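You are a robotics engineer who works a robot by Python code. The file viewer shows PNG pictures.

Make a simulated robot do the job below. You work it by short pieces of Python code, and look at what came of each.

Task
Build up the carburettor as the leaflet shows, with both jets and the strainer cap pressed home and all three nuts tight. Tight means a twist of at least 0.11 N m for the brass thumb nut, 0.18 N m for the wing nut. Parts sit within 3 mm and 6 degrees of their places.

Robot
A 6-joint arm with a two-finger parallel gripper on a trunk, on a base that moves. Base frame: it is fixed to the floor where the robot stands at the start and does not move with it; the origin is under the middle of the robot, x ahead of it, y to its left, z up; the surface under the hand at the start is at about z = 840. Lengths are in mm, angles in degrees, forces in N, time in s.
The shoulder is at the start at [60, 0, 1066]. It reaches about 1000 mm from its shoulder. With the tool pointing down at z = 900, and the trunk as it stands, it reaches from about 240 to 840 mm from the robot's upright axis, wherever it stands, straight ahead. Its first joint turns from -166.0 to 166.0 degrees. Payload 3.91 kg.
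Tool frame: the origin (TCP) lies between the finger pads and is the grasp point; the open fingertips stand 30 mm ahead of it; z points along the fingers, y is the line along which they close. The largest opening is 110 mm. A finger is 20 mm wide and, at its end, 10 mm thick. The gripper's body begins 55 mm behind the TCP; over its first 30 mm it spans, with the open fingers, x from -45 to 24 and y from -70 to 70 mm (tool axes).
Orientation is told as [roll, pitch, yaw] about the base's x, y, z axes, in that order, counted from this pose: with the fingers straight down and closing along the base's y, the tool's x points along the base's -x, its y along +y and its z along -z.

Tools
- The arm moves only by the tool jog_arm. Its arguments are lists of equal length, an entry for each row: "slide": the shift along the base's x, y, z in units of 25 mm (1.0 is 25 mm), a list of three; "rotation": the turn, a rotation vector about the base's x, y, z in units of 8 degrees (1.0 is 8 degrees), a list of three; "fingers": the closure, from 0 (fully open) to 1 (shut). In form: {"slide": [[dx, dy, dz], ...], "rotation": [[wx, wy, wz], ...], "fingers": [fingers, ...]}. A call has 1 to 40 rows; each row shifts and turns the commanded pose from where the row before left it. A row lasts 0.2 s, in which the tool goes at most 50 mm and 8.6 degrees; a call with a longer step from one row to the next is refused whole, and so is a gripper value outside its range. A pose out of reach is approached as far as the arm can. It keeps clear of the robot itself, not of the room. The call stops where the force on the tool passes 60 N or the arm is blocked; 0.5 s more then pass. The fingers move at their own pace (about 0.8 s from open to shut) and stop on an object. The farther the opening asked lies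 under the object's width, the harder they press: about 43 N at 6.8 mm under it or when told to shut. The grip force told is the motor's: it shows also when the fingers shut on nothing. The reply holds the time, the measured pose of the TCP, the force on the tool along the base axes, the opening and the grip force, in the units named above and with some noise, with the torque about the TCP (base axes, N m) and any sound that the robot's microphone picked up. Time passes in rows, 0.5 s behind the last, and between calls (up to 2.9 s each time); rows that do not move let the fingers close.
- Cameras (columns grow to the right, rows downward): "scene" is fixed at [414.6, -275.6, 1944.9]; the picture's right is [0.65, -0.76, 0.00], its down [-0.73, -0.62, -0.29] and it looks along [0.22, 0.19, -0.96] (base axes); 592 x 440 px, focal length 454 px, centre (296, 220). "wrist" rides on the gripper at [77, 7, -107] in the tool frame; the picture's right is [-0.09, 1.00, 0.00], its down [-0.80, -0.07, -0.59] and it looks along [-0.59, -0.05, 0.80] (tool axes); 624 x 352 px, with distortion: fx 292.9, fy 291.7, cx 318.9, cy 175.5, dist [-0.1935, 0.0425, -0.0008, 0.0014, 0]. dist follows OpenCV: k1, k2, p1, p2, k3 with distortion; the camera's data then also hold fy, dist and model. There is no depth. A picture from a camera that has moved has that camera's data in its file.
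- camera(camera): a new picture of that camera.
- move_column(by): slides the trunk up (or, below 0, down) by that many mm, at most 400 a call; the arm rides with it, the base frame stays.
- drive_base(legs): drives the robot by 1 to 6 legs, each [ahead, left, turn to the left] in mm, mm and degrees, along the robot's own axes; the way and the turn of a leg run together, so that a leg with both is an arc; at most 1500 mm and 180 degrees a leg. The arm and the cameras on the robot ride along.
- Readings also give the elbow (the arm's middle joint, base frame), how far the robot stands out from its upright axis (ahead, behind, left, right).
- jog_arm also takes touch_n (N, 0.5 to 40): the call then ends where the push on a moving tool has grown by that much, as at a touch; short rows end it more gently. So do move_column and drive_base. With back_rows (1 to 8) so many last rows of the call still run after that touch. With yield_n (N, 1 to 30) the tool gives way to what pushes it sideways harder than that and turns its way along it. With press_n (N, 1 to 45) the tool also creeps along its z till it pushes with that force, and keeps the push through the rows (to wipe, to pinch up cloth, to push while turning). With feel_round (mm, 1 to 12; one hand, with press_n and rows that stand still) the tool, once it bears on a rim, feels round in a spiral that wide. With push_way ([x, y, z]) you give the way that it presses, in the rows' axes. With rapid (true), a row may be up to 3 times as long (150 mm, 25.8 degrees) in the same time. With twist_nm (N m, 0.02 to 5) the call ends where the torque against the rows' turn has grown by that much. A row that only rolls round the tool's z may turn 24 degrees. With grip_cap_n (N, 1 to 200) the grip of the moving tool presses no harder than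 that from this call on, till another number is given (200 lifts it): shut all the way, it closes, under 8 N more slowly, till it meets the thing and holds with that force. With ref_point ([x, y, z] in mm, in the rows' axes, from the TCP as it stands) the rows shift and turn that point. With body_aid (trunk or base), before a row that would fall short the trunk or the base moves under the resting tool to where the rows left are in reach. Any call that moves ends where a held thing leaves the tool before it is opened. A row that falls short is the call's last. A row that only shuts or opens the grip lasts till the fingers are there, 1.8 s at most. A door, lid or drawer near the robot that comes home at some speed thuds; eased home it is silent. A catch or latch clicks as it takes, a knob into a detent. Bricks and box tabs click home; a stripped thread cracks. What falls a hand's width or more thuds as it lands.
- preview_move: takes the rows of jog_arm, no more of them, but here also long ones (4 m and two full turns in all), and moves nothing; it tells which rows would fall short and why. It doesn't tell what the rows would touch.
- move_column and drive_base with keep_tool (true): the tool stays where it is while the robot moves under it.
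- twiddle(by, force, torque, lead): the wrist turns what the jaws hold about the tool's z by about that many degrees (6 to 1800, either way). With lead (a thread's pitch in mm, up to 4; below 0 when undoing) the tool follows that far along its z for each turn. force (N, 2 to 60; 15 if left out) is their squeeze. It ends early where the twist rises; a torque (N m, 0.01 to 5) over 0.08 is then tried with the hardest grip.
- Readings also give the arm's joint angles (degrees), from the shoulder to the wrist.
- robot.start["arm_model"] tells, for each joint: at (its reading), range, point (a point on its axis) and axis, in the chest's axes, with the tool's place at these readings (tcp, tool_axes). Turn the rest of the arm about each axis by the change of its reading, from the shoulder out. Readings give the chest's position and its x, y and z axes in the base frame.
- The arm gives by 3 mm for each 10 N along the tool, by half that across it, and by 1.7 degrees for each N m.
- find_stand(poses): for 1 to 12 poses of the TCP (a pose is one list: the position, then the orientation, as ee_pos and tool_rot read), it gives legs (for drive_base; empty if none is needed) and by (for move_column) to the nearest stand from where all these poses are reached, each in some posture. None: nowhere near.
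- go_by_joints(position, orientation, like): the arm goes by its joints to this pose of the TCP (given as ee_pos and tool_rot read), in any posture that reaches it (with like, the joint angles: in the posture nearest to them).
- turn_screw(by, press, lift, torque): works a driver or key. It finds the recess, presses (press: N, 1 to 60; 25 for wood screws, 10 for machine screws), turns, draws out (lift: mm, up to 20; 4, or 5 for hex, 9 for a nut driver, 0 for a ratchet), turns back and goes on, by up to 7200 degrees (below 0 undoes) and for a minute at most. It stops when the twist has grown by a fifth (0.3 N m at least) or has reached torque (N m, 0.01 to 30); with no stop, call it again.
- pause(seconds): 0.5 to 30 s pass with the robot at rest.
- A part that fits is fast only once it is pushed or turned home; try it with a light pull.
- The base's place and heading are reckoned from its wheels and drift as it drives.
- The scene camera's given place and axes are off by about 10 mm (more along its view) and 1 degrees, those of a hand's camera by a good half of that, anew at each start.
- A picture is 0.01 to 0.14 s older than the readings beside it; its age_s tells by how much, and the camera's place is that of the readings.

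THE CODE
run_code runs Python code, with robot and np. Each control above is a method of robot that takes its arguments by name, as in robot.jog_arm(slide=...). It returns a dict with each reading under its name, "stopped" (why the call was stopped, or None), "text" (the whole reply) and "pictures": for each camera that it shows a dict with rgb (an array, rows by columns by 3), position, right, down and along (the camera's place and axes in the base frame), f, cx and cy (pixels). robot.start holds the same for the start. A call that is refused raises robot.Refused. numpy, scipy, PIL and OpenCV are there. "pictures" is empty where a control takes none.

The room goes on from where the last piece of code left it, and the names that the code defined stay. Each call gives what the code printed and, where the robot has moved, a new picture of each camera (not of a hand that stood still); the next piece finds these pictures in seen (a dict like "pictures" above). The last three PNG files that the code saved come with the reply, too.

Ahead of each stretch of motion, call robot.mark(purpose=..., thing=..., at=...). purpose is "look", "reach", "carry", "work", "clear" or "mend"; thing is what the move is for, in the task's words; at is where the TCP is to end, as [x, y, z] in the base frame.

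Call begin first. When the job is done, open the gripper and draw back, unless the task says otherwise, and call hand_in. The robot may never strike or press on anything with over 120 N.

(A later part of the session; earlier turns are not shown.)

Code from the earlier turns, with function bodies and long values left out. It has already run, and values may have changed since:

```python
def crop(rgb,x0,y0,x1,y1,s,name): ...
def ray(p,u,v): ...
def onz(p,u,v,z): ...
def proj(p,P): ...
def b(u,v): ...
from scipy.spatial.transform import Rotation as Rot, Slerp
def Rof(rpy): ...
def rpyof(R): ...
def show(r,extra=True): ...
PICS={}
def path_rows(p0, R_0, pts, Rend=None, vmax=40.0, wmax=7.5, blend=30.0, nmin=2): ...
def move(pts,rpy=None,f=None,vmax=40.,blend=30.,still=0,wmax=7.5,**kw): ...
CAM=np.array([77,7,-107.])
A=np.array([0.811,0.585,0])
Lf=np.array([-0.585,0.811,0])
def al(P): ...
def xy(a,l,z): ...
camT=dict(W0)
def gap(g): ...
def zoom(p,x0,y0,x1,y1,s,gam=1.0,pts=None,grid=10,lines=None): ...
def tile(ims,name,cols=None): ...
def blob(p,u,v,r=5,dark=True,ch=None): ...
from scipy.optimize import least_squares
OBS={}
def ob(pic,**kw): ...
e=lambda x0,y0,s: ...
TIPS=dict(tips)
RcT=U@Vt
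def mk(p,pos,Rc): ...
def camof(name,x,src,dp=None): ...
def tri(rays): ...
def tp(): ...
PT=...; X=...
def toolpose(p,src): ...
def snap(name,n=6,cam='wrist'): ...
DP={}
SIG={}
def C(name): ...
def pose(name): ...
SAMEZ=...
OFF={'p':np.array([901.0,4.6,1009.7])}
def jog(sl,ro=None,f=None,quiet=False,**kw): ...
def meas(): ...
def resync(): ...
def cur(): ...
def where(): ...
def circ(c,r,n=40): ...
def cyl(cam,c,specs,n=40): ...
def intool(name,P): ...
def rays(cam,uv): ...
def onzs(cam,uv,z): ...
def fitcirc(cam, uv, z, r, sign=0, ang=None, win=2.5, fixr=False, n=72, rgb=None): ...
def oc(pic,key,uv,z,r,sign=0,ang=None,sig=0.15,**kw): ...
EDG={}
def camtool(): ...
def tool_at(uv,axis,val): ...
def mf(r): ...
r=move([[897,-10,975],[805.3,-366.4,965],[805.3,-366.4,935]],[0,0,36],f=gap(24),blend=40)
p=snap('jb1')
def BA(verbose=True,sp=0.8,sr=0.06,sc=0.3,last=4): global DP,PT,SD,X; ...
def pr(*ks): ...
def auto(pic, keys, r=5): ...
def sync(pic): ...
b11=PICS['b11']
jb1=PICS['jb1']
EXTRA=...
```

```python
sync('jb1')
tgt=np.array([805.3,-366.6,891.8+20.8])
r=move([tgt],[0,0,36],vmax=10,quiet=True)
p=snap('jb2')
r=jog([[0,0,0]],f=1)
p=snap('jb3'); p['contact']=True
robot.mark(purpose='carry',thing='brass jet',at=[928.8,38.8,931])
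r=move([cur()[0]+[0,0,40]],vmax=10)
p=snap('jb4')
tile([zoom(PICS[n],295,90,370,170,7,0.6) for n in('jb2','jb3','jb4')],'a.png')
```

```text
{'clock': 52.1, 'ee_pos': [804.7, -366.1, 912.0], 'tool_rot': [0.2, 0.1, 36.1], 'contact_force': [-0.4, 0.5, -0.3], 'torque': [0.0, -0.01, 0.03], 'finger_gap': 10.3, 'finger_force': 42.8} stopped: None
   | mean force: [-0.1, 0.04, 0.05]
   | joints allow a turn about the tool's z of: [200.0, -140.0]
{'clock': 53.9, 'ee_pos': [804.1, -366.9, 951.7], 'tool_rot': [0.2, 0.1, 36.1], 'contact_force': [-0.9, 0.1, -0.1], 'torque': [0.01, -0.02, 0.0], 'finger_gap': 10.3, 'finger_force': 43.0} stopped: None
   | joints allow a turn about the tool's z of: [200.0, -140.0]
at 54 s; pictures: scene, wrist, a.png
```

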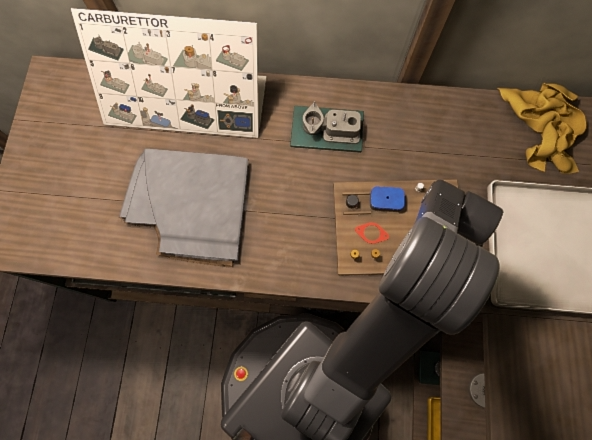

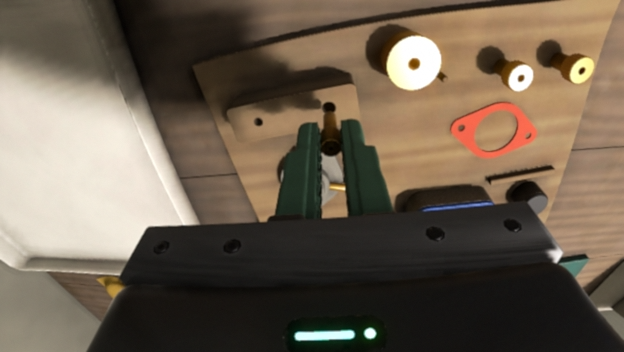

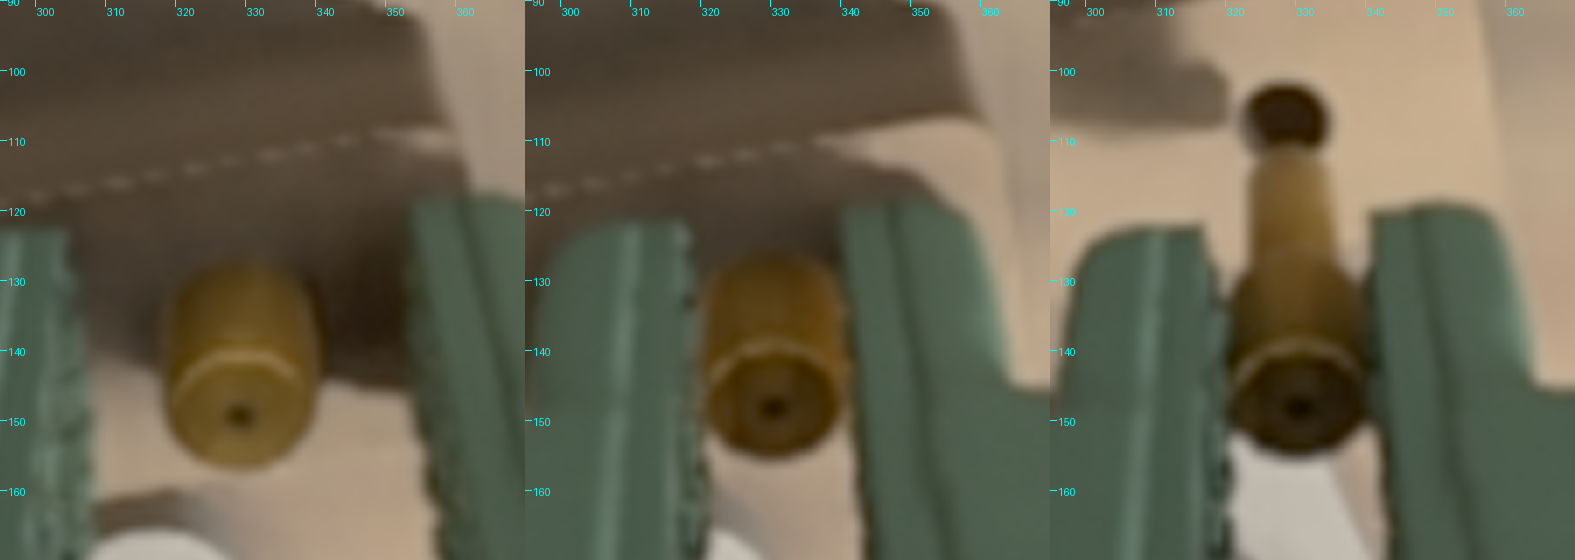

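```python
jb2=PICS['jb2']; jb4=PICS['jb4']
auto('jb2',['jetB','flo','nut2','gL','gR']); oc('jb2','blockS',proj(C('jb2'),PT['blockS'])[0],878,2.9,1)
auto('jb4',['flo','nut2','nut1','gL','gR']); oc('jb4','blockS',proj(C('jb4'),PT['blockS'])[0],878,2.9,1)
BA(); pr('jetB','blockS','flo')
tb=intool('jb2',PT['jetB']); print(tb)
top=tool_at(blob(jb4,330.7,148.2,4),2,tb[2]); print('top',top)
ct=camtool()
L_=cyl(ct,top,[(5.5,0),(5.5,13.5),(3.5,13.5+22)])
zoom(jb4,305,95,355,165,14,0.6,lines=L_).save('a.png')
```

```text
jb2 jetB [329.33 149.36] pred diff [-0.13 -0.4 ]
jb2 flo [432.81  83.69] pred diff [ 0.01 -0.3 ]
jb2 nut2 [556.15 100.85] pred diff [ 0.24 -0.36]
jb2 gL [553.98 160.56] pred diff [ 0.22 -0.13]
jb2 gR [481.4  153.47] pred diff [ 0.23 -0.27]
jb2 blockS [244.7 152. ] r 3.11 [ 838.47 -403.8   878.  ]
jb4 flo [413.82  63.46] pred diff [-0.23 -0.05]
jb4 nut2 [520.58  77.85] pred diff [-0.13 -0.12]
jb4 nut1 [581.46  70.4 ] pred diff [-0.07  0.02]
jb4 gL [528.13 135.78] pred diff [-0.1   0.19]
jb4 gR [461.03 127.62] pred diff [-0.21 -0.08]
jb4 blockS [257.84 121.58] r 2.96 [ 838.72 -403.82  878.  ]
cost 66.6 mount [ 0.07 -4.45 -3.38  0.52  0.17  0.65] sd [0.6  0.52 0.56 0.17 0.21 0.1 ] scene [ 4.6  -4.08  6.01 -0.1   0.69  0.53 -0.57]
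  tray1 {'plateBR': [1.8, -0.1]}
  jets1 {'tBR': [0.9, -0.0]}
  tips {11: [1.0, -0.2]}
   b11 dp [-0.7   0.23  0.    0.01  0.01  0.  ] pose [904.93  21.83 967.8 ]
   jb1 dp [-0.76  0.08 -0.09  0.02 -0.01 -0.02] pose [ 806.06 -365.27  934.58]
   jb2 dp [ 0.36  0.08  0.03 -0.01  0.01  0.01] pose [ 803.58 -367.11  911.39]
   jb4 dp [-0.07  0.12 -0.09 -0.01 -0.01  0.  ] pose [ 804.   -367.35  951.41]
jetB [ 805.21 -366.85  892.28] [0.45 0.48 0.99] [ 438.42 -768.57]
blockS [ 838.47 -403.74  878.6 ] [0.65 0.4  1.2 ] [ 443.81 -817.94]
flo [ 751.35 -334.36  872.42] [0.42 0.58 1.06] [ 413.74 -710.71]
[-1.52 -0.81 19.1 ]
top [-0.88  0.01 19.1 ]
at 54 s; pictures: a.png
```

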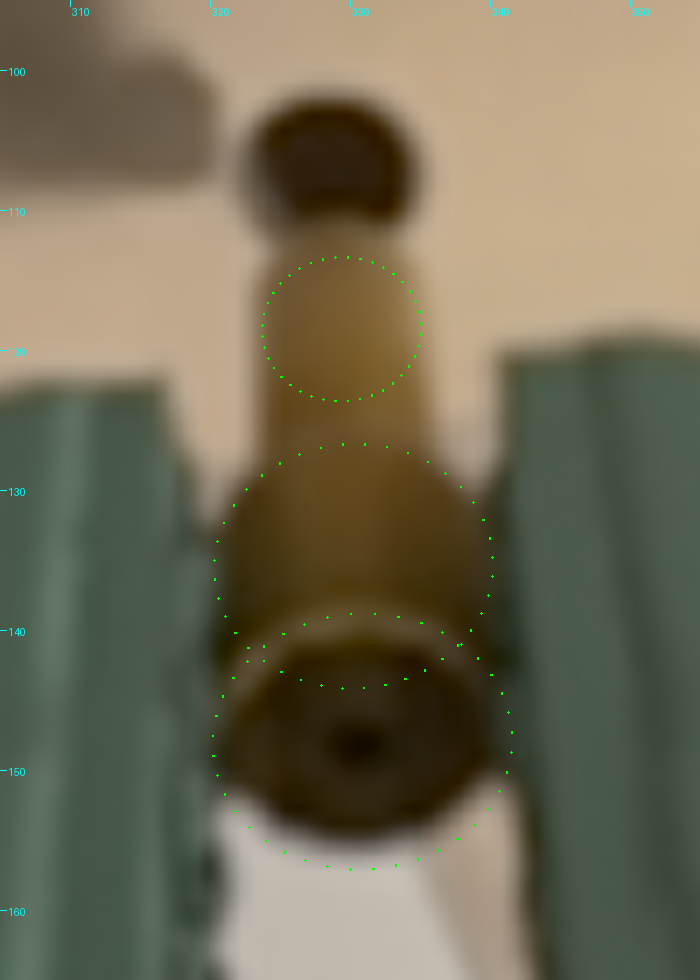

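```python
sync('jb4')
p0=cur()[0]
r=move([p0+[8,45,45],[927.8,37,1003],[927.8,37,964]],[0,0,36],blend=35)
where()
p=snap('c1')
zoom(p,220,20,500,200,5,0.7).save('a.png')
```

```text
{'clock': 57.8, 'ee_pos': [928.0, 37.8, 963.6], 'tool_rot': [0.1, 0.0, 36.2], 'contact_force': [0.6, -1.4, 0.3], 'torque': [0.0, 0.01, -0.01], 'finger_gap': 10.3, 'finger_force': 43.1} stopped: None
   | joints allow a turn about the tool's z of: [160.0, -170.0]
meas [928.11  37.05 962.74] [ 0.11  0.   36.06] cmd [927.8  37.  964. ] [ 0.  0. 36.]
at 58 s; pictures: scene, wrist, a.png
```

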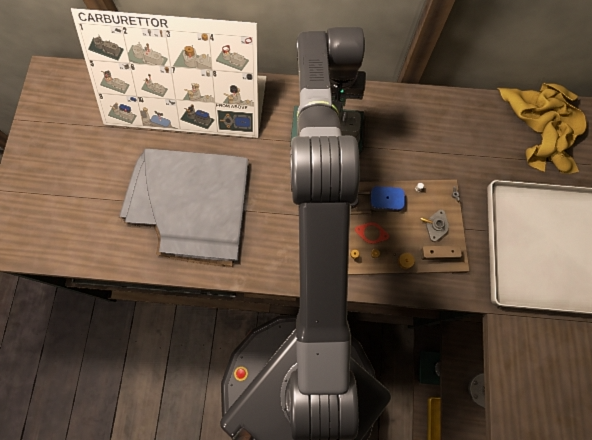

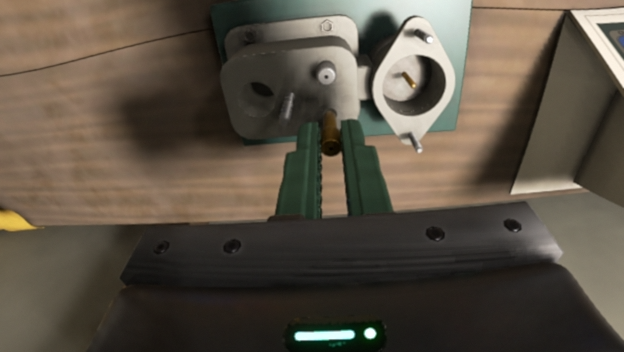

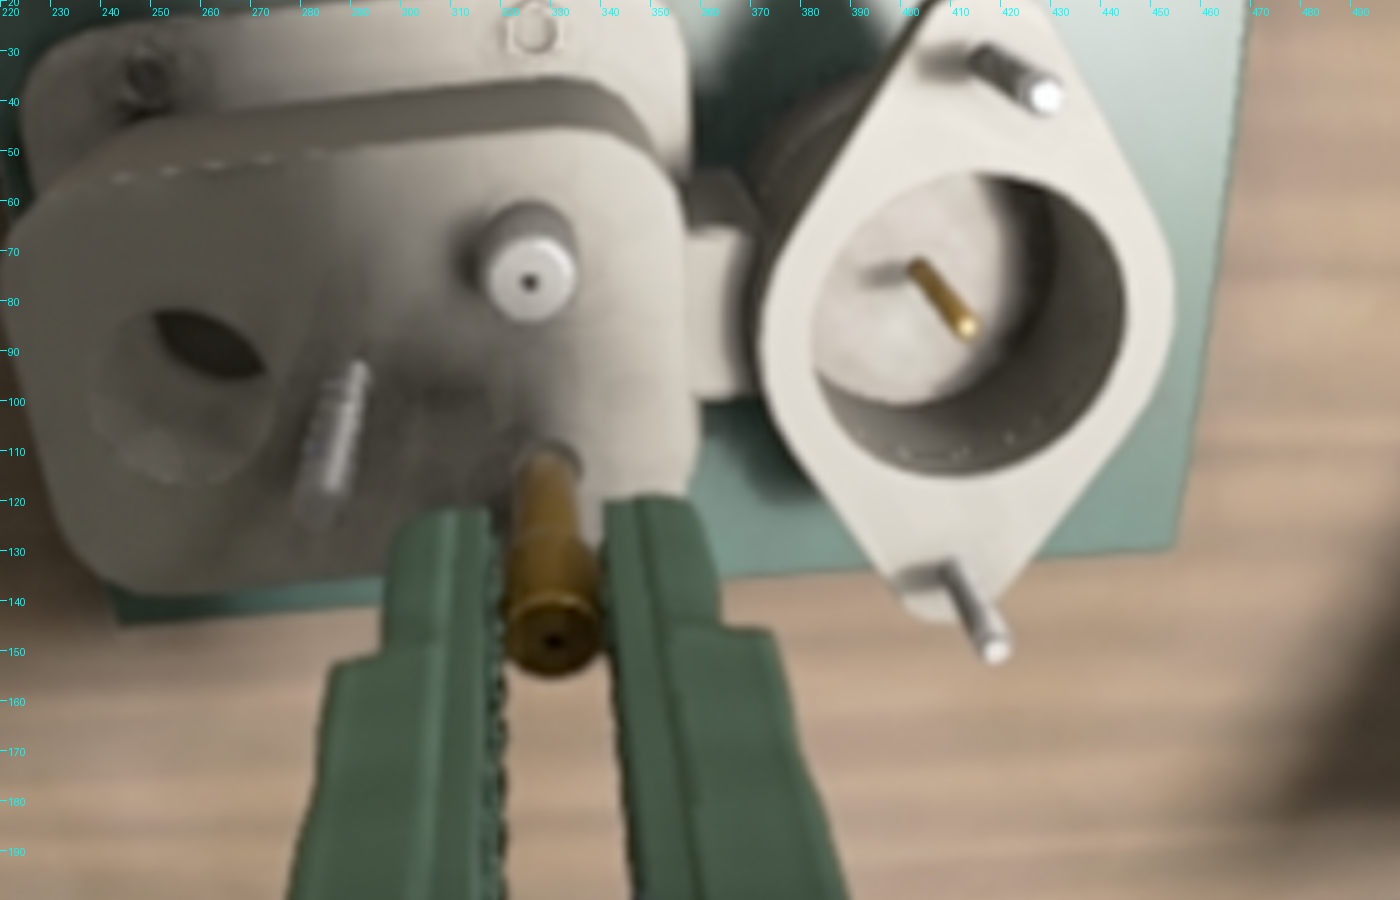

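```python
c1=PICS['c1']
oc('c1','bowl',(413.7,85),896,20.3,1); oc('c1','holeB',(329.5,113.5),897,4.2,1,ang=[(340,190)],sig=.3,fixr=True)
ob('c1',studN=blob(c1,429.2,39.2,5,False),studF=(418.8,149.6),pin=(413.3,85.1),boltL=(326.7,25.5),plateTL=(454.8,129.5),plateTR=(243.7,145.2),jetS2=blob(c1,326,76.3,4),studW=(283,122.5))
SIG['studW']=0.7
BA(last=2); pr('holeB','jetS2','bowl','studN','studF','studW','pin')
print(intool('c1',PT['holeB']))
L_=cyl(camtool(),top,[(3.3,39)])
zoom(c1,305,95,355,165,14,0.6,lines=L_+EDG['c1']).save('a.png')
```

```text
c1 bowl [414.19  86.44] r 20.4 [886.3   74.87 896.  ]
c1 holeB [330.13 113.84] r 4.2 [929.96  39.26 897.  ]
cost 72.0 mount [ 0.22 -4.37 -3.47  0.53  0.13  0.68] sd [0.57 0.51 0.56 0.17 0.2  0.1 ] scene [ 4.32 -3.89  5.65 -0.1   0.67  0.49 -0.56]
  body1 {'pin': [0.0, -0.9]}
  tray1 {'plateBR': [1.9, -0.1]}
  jets1 {'tBR': [0.9, -0.0]}
  tips {11: [1.0, -0.2]}
   jb4 dp [-0.06  0.14 -0.13 -0.01 -0.01  0.  ] pose [ 804.01 -367.32  951.37]
   c1 dp [-0.94 -0.11  0.26  0.    0.   -0.01] pose [927.18  36.94 963.  ]
holeB [929.29  38.97 896.73] [0.53 0.44 0.72] [ 776.45 -512.03]
jetS2 [905.77  21.72 909.68] [0.83 0.62 2.25] [ 747.29 -512.26]
bowl [885.45  75.2  895.4 ] [0.53 0.72 1.21] [ 762.09 -457.  ]
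studN [857.88  55.57 917.72] [0.44 0.63 1.12] [ 728.25 -456.8 ]
studF [912.97  94.82 917.67] [0.66 0.86 1.12] [ 795.89 -457.19]
studW [931.31  10.69 935.25] [2.35 0.95 4.64] [ 761.54 -536.15]
pin [885.69  76.02 891.68] [0.69 1.22 2.27] [ 762.76 -456.48]
[-2.9   0.26 66.27]
at 58 s; pictures: a.png
```

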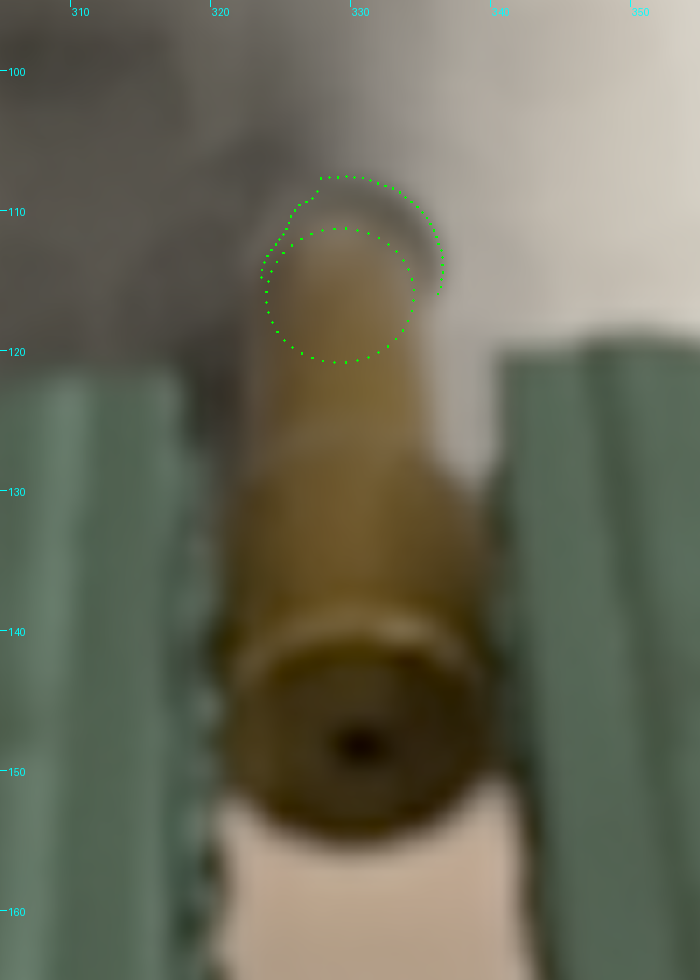

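```python
d=A*1.7+Lf*0.35
rows=[d*0.7+[0,0,-1],d*0.3+[0,0,-1.5]]+[[0,0,-1.5]]*5+[[0,0,-3]]*6+[[0,0,-1.2]]*9
r=jog(rows,touch_n=3.5)
where(); p=snap('c2'); p['contact']=True
print(blob(p,330.7,148.2,4))
```

```text
{'clock': 62.4, 'ee_pos': [929.1, 39.1, 929.8], 'tool_rot': [0.1, 0.1, 36.2], 'contact_force': [-1.3, 0.3, -1.1], 'torque': [0.0, 0.03, -0.03], 'finger_gap': 10.3, 'finger_force': 43.2} stopped: stopped in row 20: the force on the tool changed by as much as was asked; the commanded pose now lies on the row's line, as far along as the tool got
   | joints allow a turn about the tool's z of: [160.0, -170.0]
   | heard: snap
   | stopped in row 20: the force on the tool changed by as much as was asked; the commanded pose now lies on the row's line, as far along as the tool got
meas [928.91  38.65 929.56] [ 0.11  0.08 36.09] cmd [928.91  38.65 929.56] [ 0.11  0.08 36.09]
[331.08 148.17]
at 62 s; pictures: scene, wrist
```

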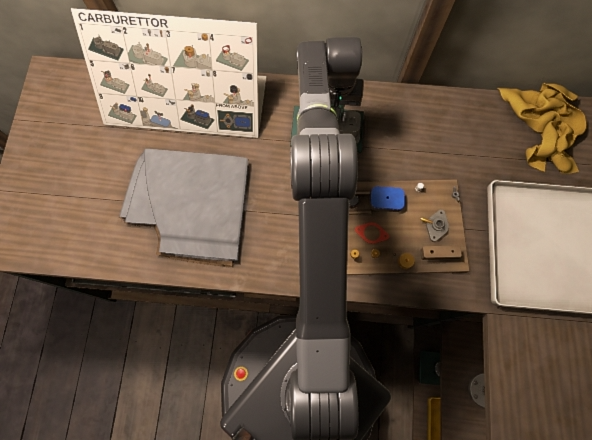

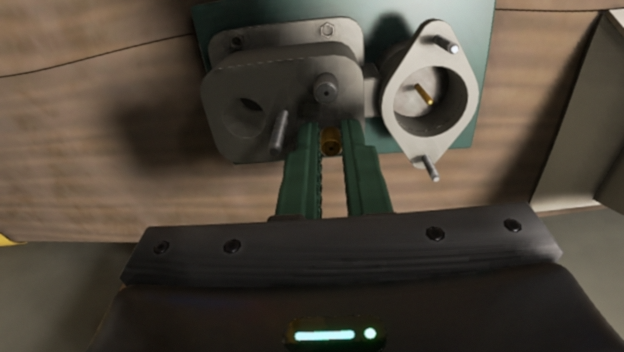

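```python
robot.mark(purpose='work',thing='brass jet',at=[929,38.7,929])
r=jog([[0,0,-2.5],[0,0,-2.5],[0,0,0],[0,0,0]])
r=jog([[0,0,2.5],[0,0,2.5],[0,0,0],[0,0,0],[0,0,0]])
for i in range(3):
    if mf(r)[2]<-1.8: break
    r=jog([[0,0,float(np.clip((mf(r)[2]+3)/3.5,0.5,1.3))],[0,0,0],[0,0,0],[0,0,0]])
where()
```

```text
{'clock': 63.3, 'ee_pos': [929.0, 39.1, 929.8], 'tool_rot': [0.1, -0.1, 36.2], 'contact_force': [-1.3, 0.3, 8.1], 'torque': [-0.05, 0.02, 0.02], 'finger_gap': 10.3, 'finger_force': 42.7} stopped: None
   | mean force: [0.39, 0.72, 8.41]
   | joints allow a turn about the tool's z of: [160.0, -170.0]
{'clock': 64.4, 'ee_pos': [929.0, 39.1, 929.8], 'tool_rot': [0.1, -0.1, 36.2], 'contact_force': [2.3, 2.2, 0.3], 'torque': [-0.01, -0.06, 0.0], 'finger_gap': 10.3, 'finger_force': 43.4} stopped: None
   | mean force: [1.59, 1.37, 0.46]
   | joints allow a turn about the tool's z of: [160.0, -170.0]
{'clock': 65.3, 'ee_pos': [929.1, 39.1, 929.8], 'tool_rot': [0.0, 0.2, 35.9], 'contact_force': [-0.2, -0.1, -4.6], 'torque': [-0.02, -0.02, 0.0], 'finger_gap': 10.3, 'finger_force': 43.3} stopped: None
   | mean force: [-0.14, -0.59, -4.89]
   | joints allow a turn about the tool's z of: [160.0, -170.0]
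meas [928.89  38.63 929.57] [ 0.04  0.12 35.94] cmd [928.91  38.65 930.55] [ 0.11  0.08 36.09]
at 65 s; pictures: scene, wrist
```

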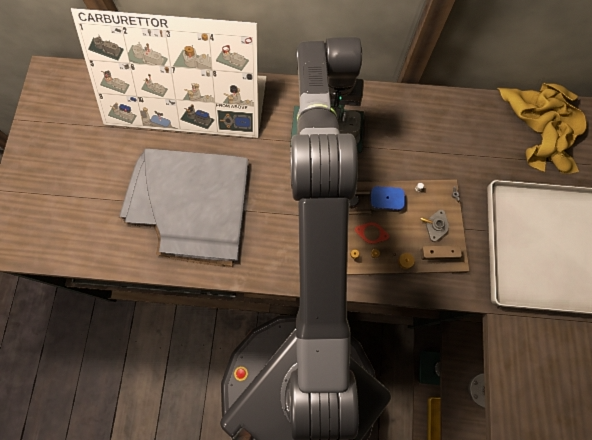

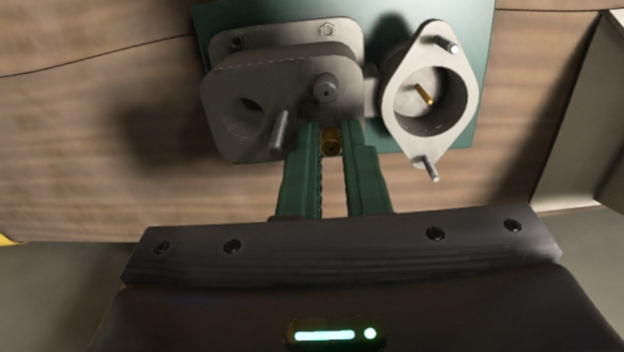

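```python
robot.mark(purpose='clear',thing='brass jet',at=[929,38.7,970])
r=jog([[0,0,0]],f=gap(18),quiet=True)
r=move([[929,38.7,970]],[0,0,36],vmax=20,quiet=True)
p=snap('c3'); where(); resync()
robot.mark(purpose='reach',thing='float',at=[751.3,-334.3,895.5])
r=move([[915,5,982],[751.3,-334.3,960],[751.3,-334.3,922]],[0,0,36],f=gap(48),blend=40)
where()
p=snap('f1')
tile([zoom(PICS['c3'],220,20,500,180,5,0.7),zoom(p,220,40,500,200,5,0.7)],'a.png',1)
```

```text
meas [929.68  37.56 969.91] [ 0.01  0.13 35.96] cmd [929.   38.7 970. ] [ 0.  0. 36.]
{'clock': 72.0, 'ee_pos': [749.9, -334.1, 924.7], 'tool_rot': [0.0, -0.3, 36.0], 'contact_force': [-0.3, -0.2, -0.4], 'torque': [-0.02, 0.03, -0.02], 'finger_gap': 47.4, 'finger_force': 0.1} stopped: None
   | joints allow a turn about the tool's z of: [190.0, -150.0]
meas [ 749.45 -334.28  923.86] [ 0.06 -0.31 35.96] cmd [ 751.3 -334.3  922. ] [ 0.  0. 36.]
at 72 s; pictures: scene, wrist, a.png
```

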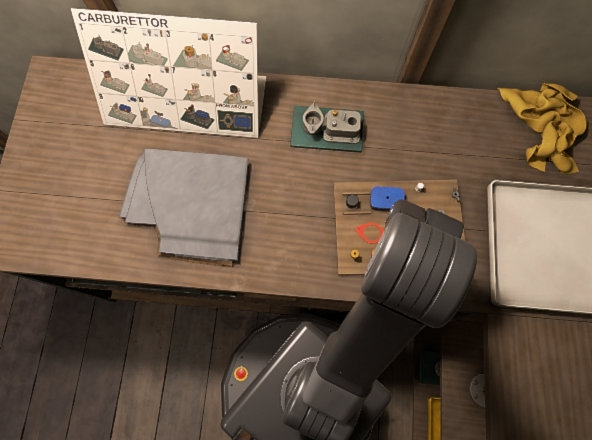

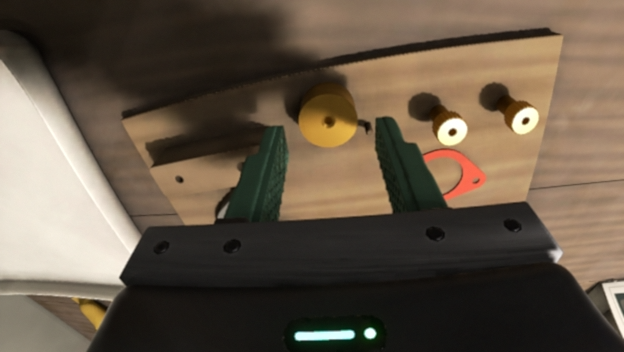

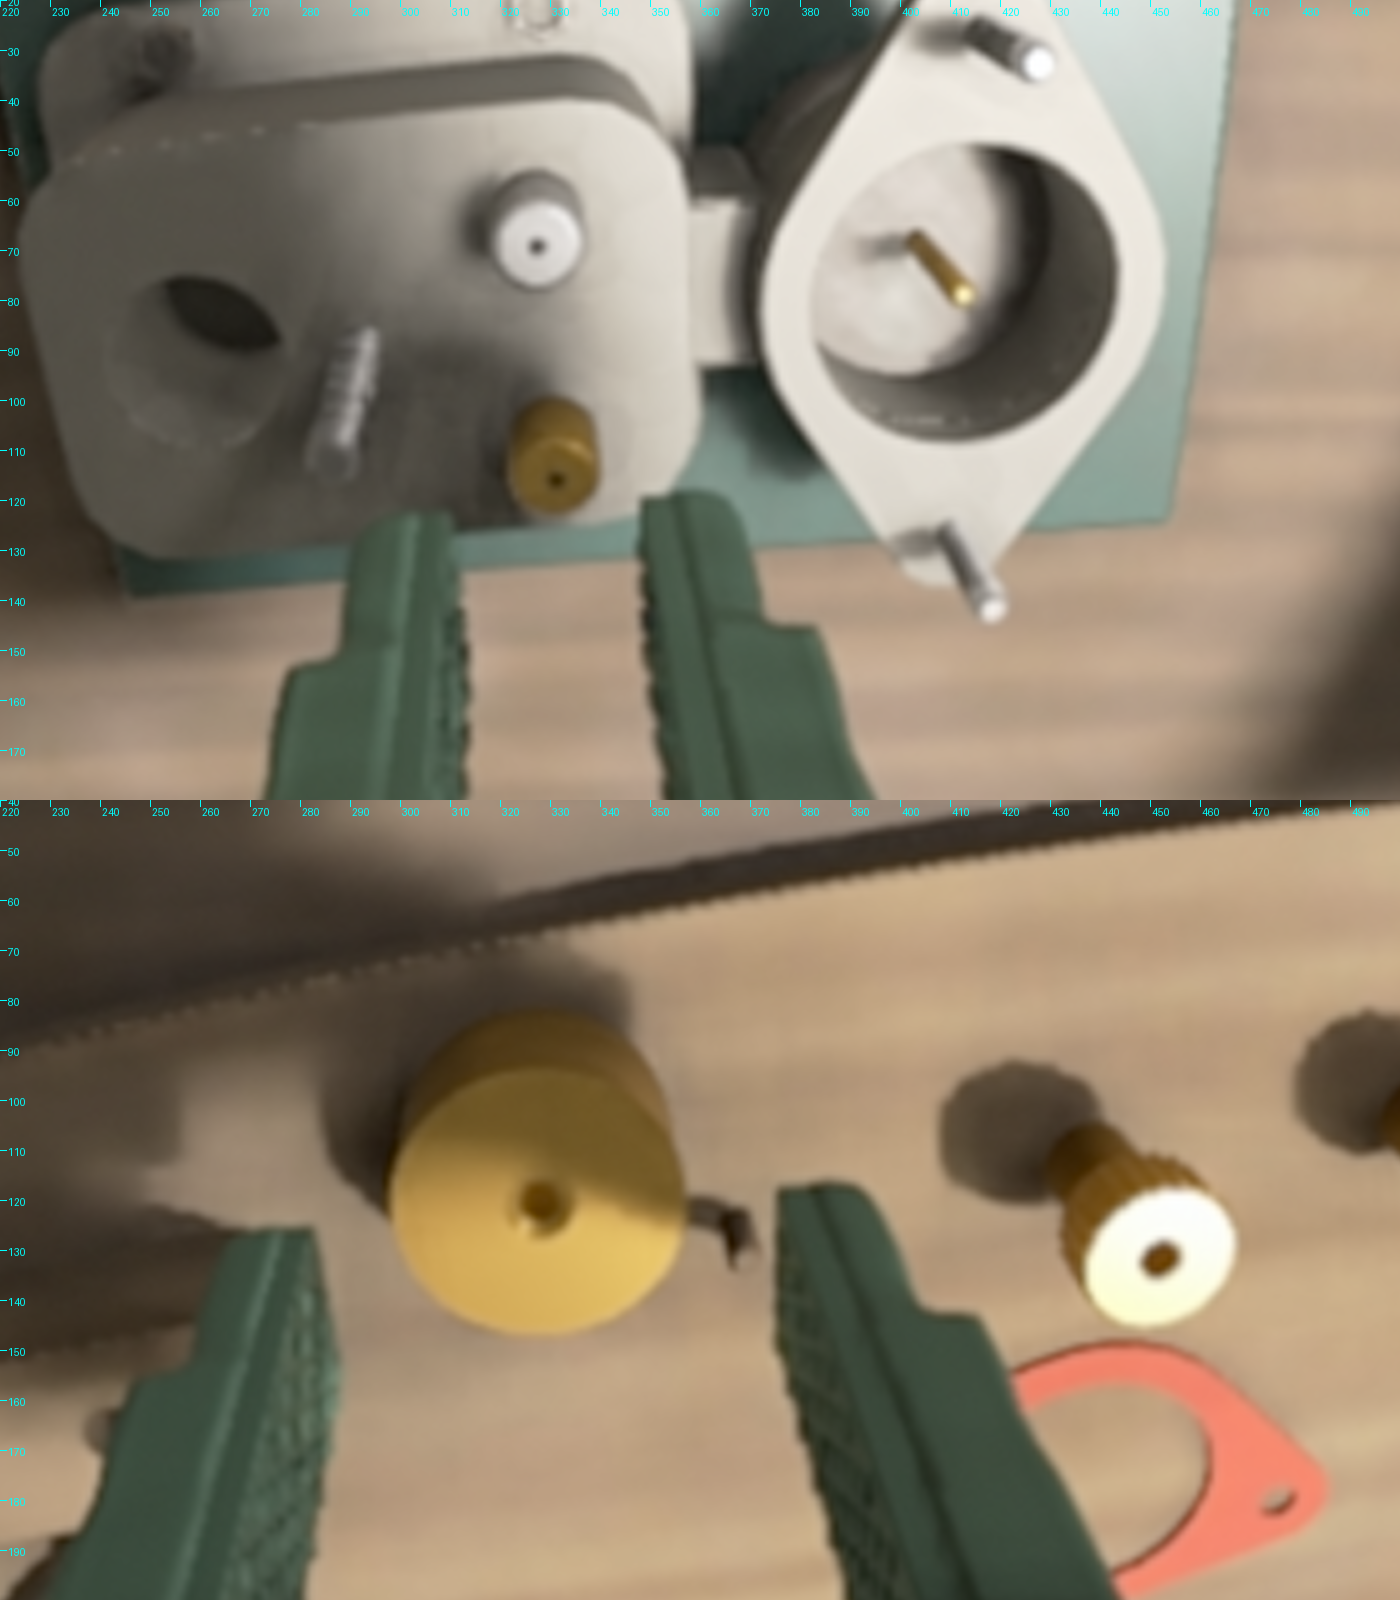

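```python
f1=PICS['f1']; c3=PICS['c3']
oc('c3','bowl',(413,80),895.4,20.4,1)
ob('c3',studN=blob(c3,427.5,32.7,5,False),studF=(418,141.3),pin=(412.6,78.7),plateTL=(453.6,124.2),plateTR=(245.8,139.8),jetS2=blob(c3,327.4,69,4),jetB2=blob(c3,331.3,116,4),studW=(286.3,111.5))
ob('c2',jetB2=blob(PICS['c2'],331,148,4),jetS2=blob(PICS['c2'],326,93,4),studN=blob(PICS['c2'],454,48.5,5,False)); oc('c2','bowl',proj(C('c2'),PT['bowl'])[0],895.4,20.4,1)
for n in ('jets1','jets2','jets3','jets5','jb1','jb2','jb4'): oc(n,'flo',OBS[(n,'flo')],872.3,18,-1)
oc('f1','flo',(328.3,121.7),872.3,18,0,ang=[(170,10)],sig=.25)
ob('f1',nut2=blob(f1,452,131.7,6),nut1=blob(f1,526,120,6),gL=blob(f1,475.6,180.3,5,True,0)); oc('f1','blockS',(179.5,179.5),878.6,3,1,sig=.25)
BA(last=3); pr('flo','nut1','nut2','jetS2','jetB2','bowl','studN','studF','studW','pin','gL','gR')
print(intool('f1',PT['flo']))
zoom(f1,280,70,400,160,8,0.8,lines=EDG['f1']+cyl(C('f1'),PT['flo'],[(18,-22)],80)).save('a.png')
```

```text
c3 bowl [413.3   79.85] r 20.52 [885.64  75.4  895.4 ]
c2 bowl [430.75 103.15] r 20.58 [885.27  75.28 895.4 ]
jets1 flo [472.46  40.28] r 18.31 [ 751.37 -334.14  872.3 ]
jets2 flo [499.13  51.5 ] r 18.23 [ 751.42 -334.22  872.3 ]
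jets3 flo [524.27  68.25] r 18.14 [ 751.41 -334.31  872.3 ]
jets5 flo [494.03  56.07] r 18.23 [ 751.42 -334.25  872.3 ]
jb1 flo [420.72  65.97] r 18.19 [ 751.37 -334.33  872.3 ]
jb2 flo [432.75  83.82] r 18.15 [ 751.5 -334.2  872.3]
jb4 flo [413.81  63.44] r 18.22 [ 751.33 -334.27  872.3 ]
f1 flo [327.78 121.64] r 18.01 [ 751.44 -334.13  872.3 ]
f1 blockS [178.77 178.91] r 2.97 [ 838.47 -403.84  878.6 ]
cost 77.6 mount [ 0.25 -4.43 -3.45  0.51  0.12  0.67] sd [0.54 0.48 0.54 0.16 0.19 0.09] scene [ 4.31 -3.87  5.59 -0.1   0.67  0.49 -0.56]
  body1 {'pin': [0.1, -1.0]}
  tray1 {'plateBR': [2.0, -0.1]}
  jets1 {'tBR': [0.9, -0.1]}
  tips {11: [1.0, -0.2]}
   c2 dp [ 0.19  0.07 -0.16 -0.01  0.01 -0.02] pose [929.1   38.72 929.4 ]
   c3 dp [-0.14 -0.08 -0.06  0.   -0.    0.04] pose [929.54  37.48 969.86]
   f1 dp [ 0.22  0.02 -0.4  -0.01 -0.01  0.01] pose [ 749.67 -334.26  923.45]
flo [ 751.4  -334.28  872.42] [0.39 0.46 0.88] [ 413.83 -710.67]
nut1 [ 681.2  -230.    878.69] [0.52 0.98 1.18] [ 417.9  -585.04]
nut2 [ 714.7  -267.02  878.69] [0.42 0.71 0.99] [ 423.41 -634.66]
jetS2 [905.68  21.67 910.01] [0.67 0.5  1.86] [ 747.18 -512.25]
jetB2 [930.41  39.71 909.  ] [1.16 0.84 2.46] [ 777.79 -512.09]
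bowl [885.45  75.33 895.28] [0.46 0.63 1.11] [ 762.17 -456.89]
studN [857.81  55.63 917.66] [0.39 0.55 1.02] [ 728.23 -456.7 ]
studF [913.01  94.93 917.59] [0.57 0.77 1.03] [ 795.99 -457.12]
studW [929.97  10.32 937.32] [1.89 0.73 3.83] [ 760.25 -535.66]
pin [885.52  75.79 892.23] [0.55 0.95 1.83] [ 762.49 -456.56]
gL [ 740.96 -197.43  853.17] [0.5  0.98 1.07] [ 485.42 -593.58]
gR [ 771.12 -258.49  853.19] [0.46 0.79 1.09] [ 474.16 -660.74]
[-1.12 -1.07 51.04]
at 72 s; pictures: a.png
```

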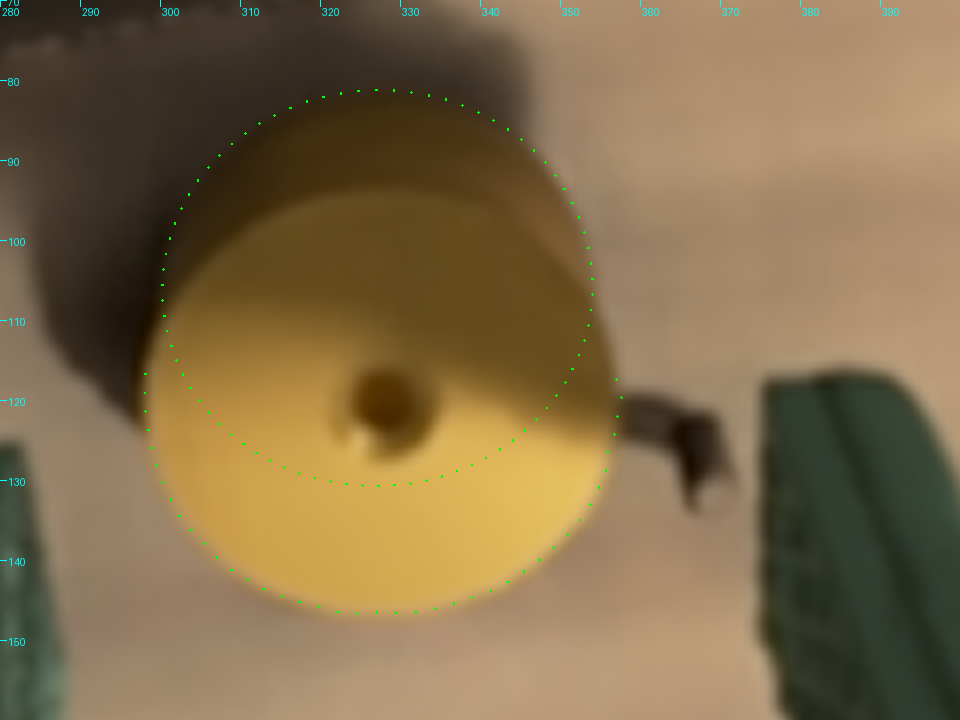

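```python
sync('f1')
r=move([[751.4,-334.3,895.6]],[0,0,36],vmax=10,quiet=True)
p=snap('f2')
r=jog([[0,0,0]],f=1,grip_cap_n=12)
p=snap('f3'); p['contact']=True
robot.mark(purpose='carry',thing='float',at=[885.5,75.3,927])
p0=cur()[0]
r=move([p0+[0,0,75],[870,50,1000],[885.4,74.5,990],[885.4,74.5,958]],[0,0,36],blend=35)
where(); p=snap('f4')
tile([zoom(PICS[n],260,60,420,220,4,0.7) for n in('f3','f4')],'a.png')
```

```text
{'clock': 75.0, 'ee_pos': [752.2, -333.7, 895.5], 'tool_rot': [0.2, 0.0, 35.9], 'contact_force': [0.8, -0.3, 0.6], 'torque': [0.02, -0.06, -0.01], 'finger_gap': 33.8, 'finger_force': 12.2} stopped: None
   | mean force: [-0.03, -0.09, 0.14]
   | joints allow a turn about the tool's z of: [190.0, -150.0]
{'clock': 78.7, 'ee_pos': [885.9, 77.6, 957.1], 'tool_rot': [0.0, -0.2, 36.1], 'contact_force': [0.2, 0.2, 0.1], 'torque': [-0.01, 0.0, 0.0], 'finger_gap': 33.8, 'finger_force': 12.9} stopped: None
   | joints allow a turn about the tool's z of: [160.0, -180.0]
meas [885.6   76.97 956.28] [-0.03 -0.16 36.02] cmd [885.4  74.5 958. ] [ 0.  0. 36.]
at 79 s; pictures: scene, wrist, a.png
```

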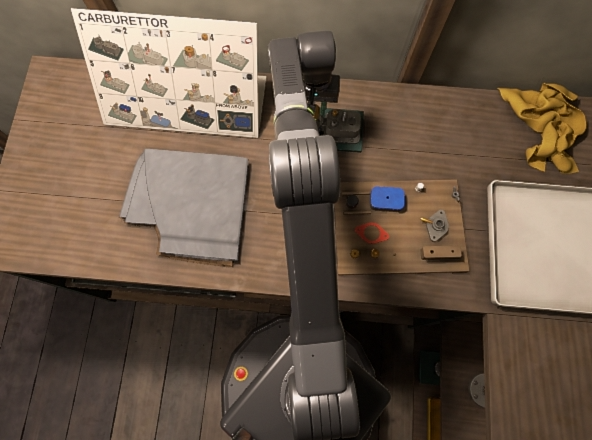

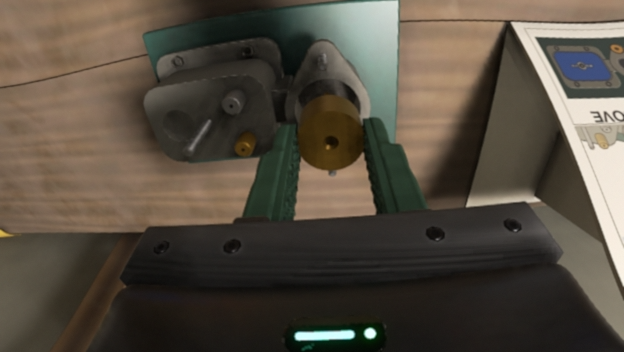

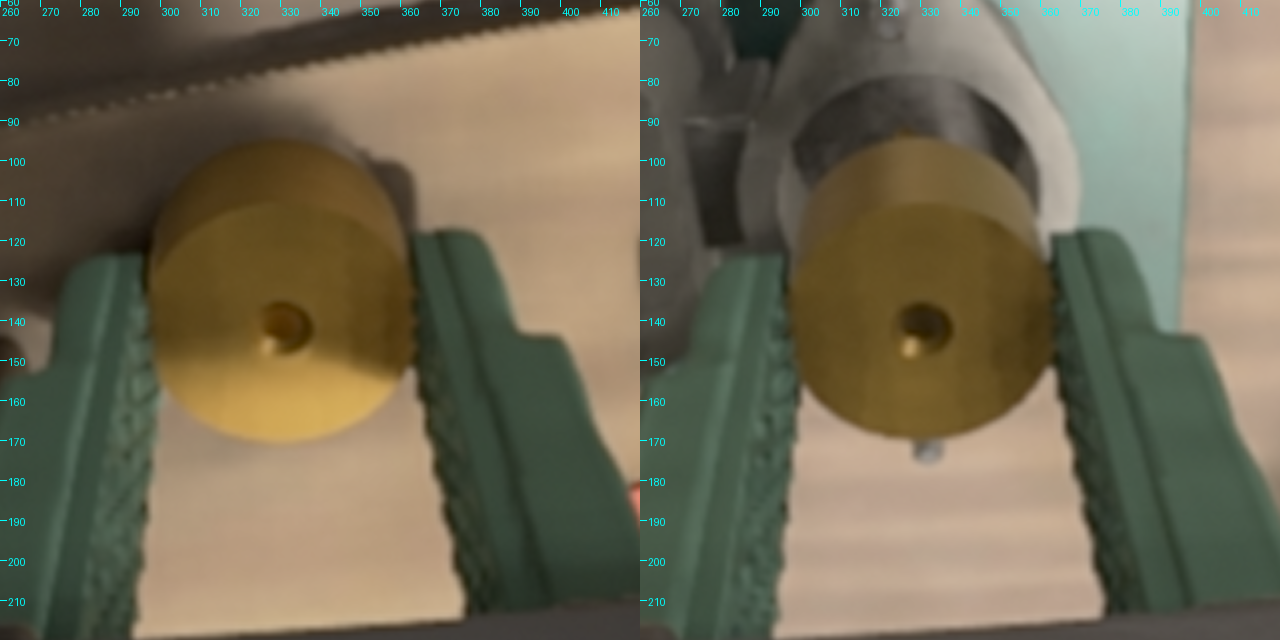

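```python
f4=PICS['f4']
oc('f4','bowl',proj(C('f4'),PT['bowl'])[0],895.3,20.5,0,ang=[(0,160)],sig=.25,fixr=True,win=3)
ob('f4',jetS2=blob(f4,*proj(C('f4'),PT['jetS2'])[0],4),jetB2=blob(f4,*proj(C('f4'),PT['jetB2'])[0],4),studF=(331.8,172.3))
zoom(f4,130,20,400,190,5.5,0.6,lines=EDG['f4'],pts=[v for (a,k),v in OBS.items() if a=='f4']+list(proj(C('f4'),[PT['studW'],PT['studN']]))).save('a.png')
def held_circle(pic,uv,zt,r,sign=0,ang=None,**kw):
    cam=camtool(); cam['rgb']=PICS[pic]['rgb']; u,rr,c,pts=fitcirc(cam,uv,zt,r,sign,ang,**kw); print('held',pic,c,'r',round(rr,2)); return c,pts
hc,pts=held_circle('f4',(330.3,142),23.2,18,0,ang=[(200,340),(40,140)])
```

```text
f4 bowl [327.29 109.9 ] r 20.5 [884.51  74.98 895.3 ]
held f4 [ 0.32 -0.16 23.2 ] r 18.01
at 79 s; pictures: a.png
```

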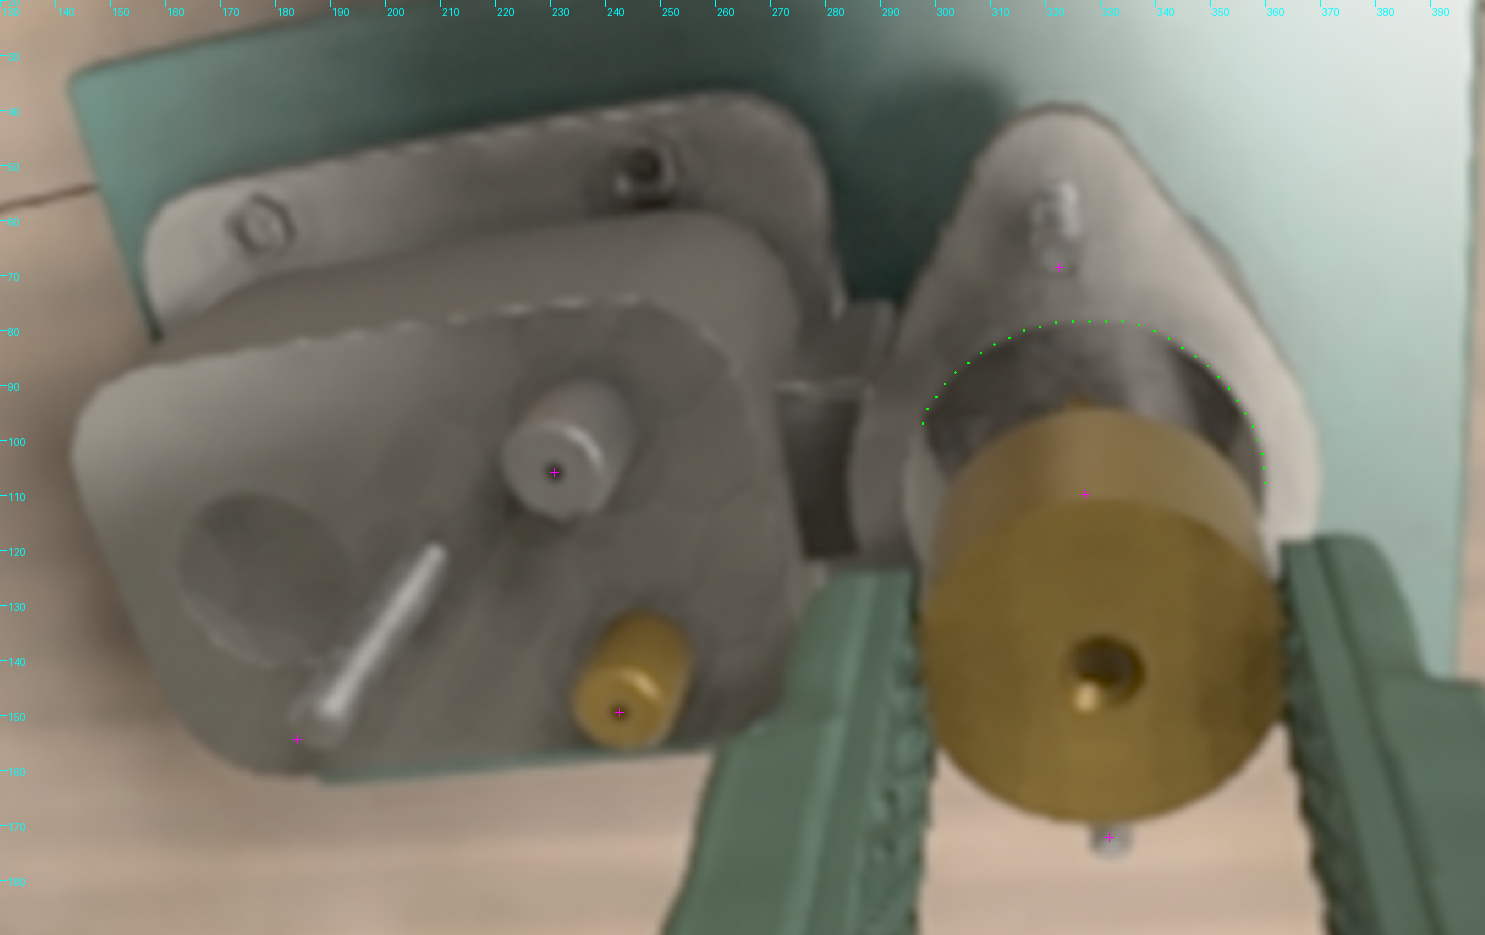

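```python
ob('f4',studW=(187.8,151.7),studN=(322.3,66.8),boltR=(177.8,61),boltL=(246.7,51),plateBR=(142.5,35.5),plateTR=(188.3,162.8)); SIG[('f4','studN')]=0.6
BA(last=2); pr('jetS2','jetB2','bowl','studN','studF','studW','pin')
tb=intool('f4',PT['bowl']); print(tb)
T,Rt=pose('f4'); d=Rt@np.array([tb[0]-hc[0],tb[1]-hc[1],0]); d[2]=0; print(d)
```

```text
cost 89.8 mount [ 0.39 -4.55 -3.43  0.48  0.07  0.64] sd [0.52 0.45 0.54 0.15 0.18 0.09] scene [ 3.35 -3.79  4.8  -0.11  0.61  0.51 -0.55]
  body1 {'plateBR': [-1.1, -0.1], 'pin': [0.0, -0.9]}
  tray1 {'plateBR': [2.0, 0.4]}
  jets1 {'tBR': [0.9, -0.1]}
  b2 {'plateBR': [-0.5, 1.1]}
  c3 {'studW': [-0.1, 1.0]}
  f4 {'studF': [-0.2, 1.0], 'boltL': [0.1, -1.0]}
  tips {11: [1.0, -0.2]}
   f1 dp [ 0.22  0.08 -0.46 -0.01 -0.01  0.01] pose [ 749.67 -334.21  923.4 ]
   f4 dp [ 0.41  0.24  0.86  0.02  0.02 -0.03] pose [886.02  77.21 957.14]
jetS2 [905.69  21.63 909.85] [0.49 0.37 1.05] [ 747.17 -512.28]
jetB2 [929.86  39.3  910.28] [0.66 0.44 1.14] [ 777.11 -512.1 ]
bowl [885.47  75.54 894.75] [0.44 0.54 1.  ] [ 762.3  -456.74]
studN [857.75  55.7  917.23] [0.38 0.48 0.93] [ 728.22 -456.61]
studF [913.03  95.19 917.08] [0.54 0.65 0.94] [ 796.15 -456.92]
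studW [932.11  11.01 932.66] [0.86 0.42 1.41] [ 762.38 -536.36]
pin [885.5   75.92 891.85] [0.54 0.91 1.78] [ 762.56 -456.45]
[ 1.6  -1.02 62.38]
[-0.52 -1.44  0.  ]
at 79 s; pictures: none, as the robot has not moved
```

```python
sync('f4')
rows=[d*0.7+[0,0,-3],d*0.3+[0,0,-5],[0,0,-5]]+[[0,0,-2.5]]*7
r=jog(rows,touch_n=2.5)
where(); p=snap('f5')
zoom(p,260,60,420,220,5,0.7).save('a.png')
```

```text
{'clock': 81.3, 'ee_pos': [885.4, 74.8, 930.2], 'tool_rot': [0.0, -0.2, 36.1], 'contact_force': [1.1, -0.6, 0.5], 'torque': [-0.02, -0.01, 0.02], 'finger_gap': 33.8, 'finger_force': 12.2} stopped: stopped in row 10: the force on the tool changed by as much as was asked; the commanded pose now lies on the row's line, as far along as the tool got
   | joints allow a turn about the tool's z of: [160.0, -180.0]
   | stopped in row 10: the force on the tool changed by as much as was asked; the commanded pose now lies on the row's line, as far along as the tool got
meas [885.45  74.98 929.32] [ 0.   -0.23 36.04] cmd [885.45  74.98 929.32] [ 0.   -0.23 36.04]
at 81 s; pictures: scene, wrist, a.png
```

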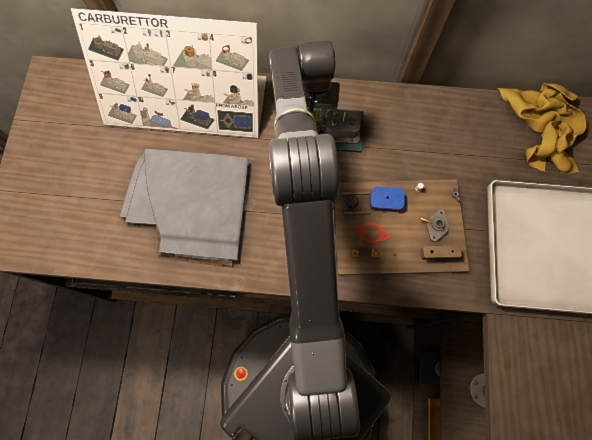

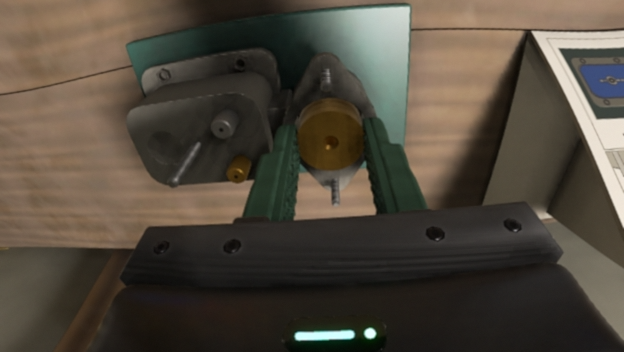

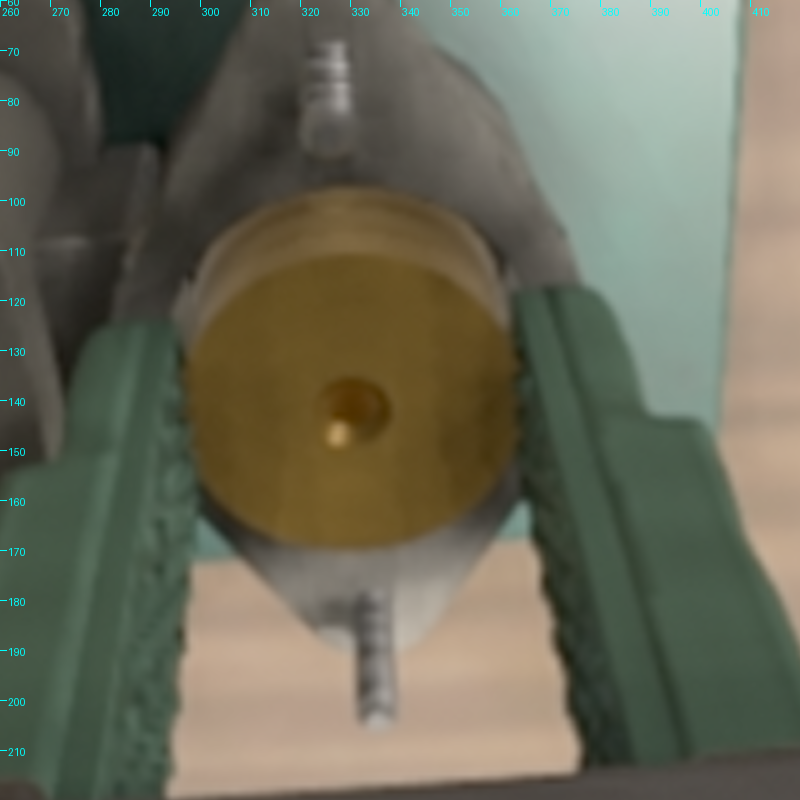

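```python
PICS['f5']['contact']=True
robot.mark(purpose='clear',thing='float',at=[885,75,965])
r=jog([[0,0,0]],f=gap(44))
r=move([[885.4,75,965]],[0,0,36],vmax=20,f=gap(64))
p=snap('f6'); where()
zoom(p,240,20,420,200,6,0.6).save('a.png')
```

```text
{'clock': 82.6, 'ee_pos': [885.2, 73.3, 932.6], 'tool_rot': [0.0, -0.2, 36.1], 'contact_force': [0.8, 0.7, -1.0], 'torque': [-0.05, 0.02, -0.03], 'finger_gap': 43.9, 'finger_force': 0.1} stopped: None
   | mean force: [0.28, 0.04, 0.18]
   | joints allow a turn about the tool's z of: [160.0, -180.0]
{'clock': 83.6, 'ee_pos': [884.1, 76.5, 967.7], 'tool_rot': [0.0, -0.1, 36.1], 'contact_force': [0.2, -0.2, 0.7], 'torque': [-0.02, 0.0, 0.0], 'finger_gap': 63.8, 'finger_force': 0.0} stopped: None
   | joints allow a turn about the tool's z of: [160.0, -180.0]
meas [884.25  75.58 967.24] [-0.03 -0.04 36.  ] cmd [885.4  75.  965. ] [ 0.  0. 36.]
at 84 s; pictures: scene, wrist, a.png
```

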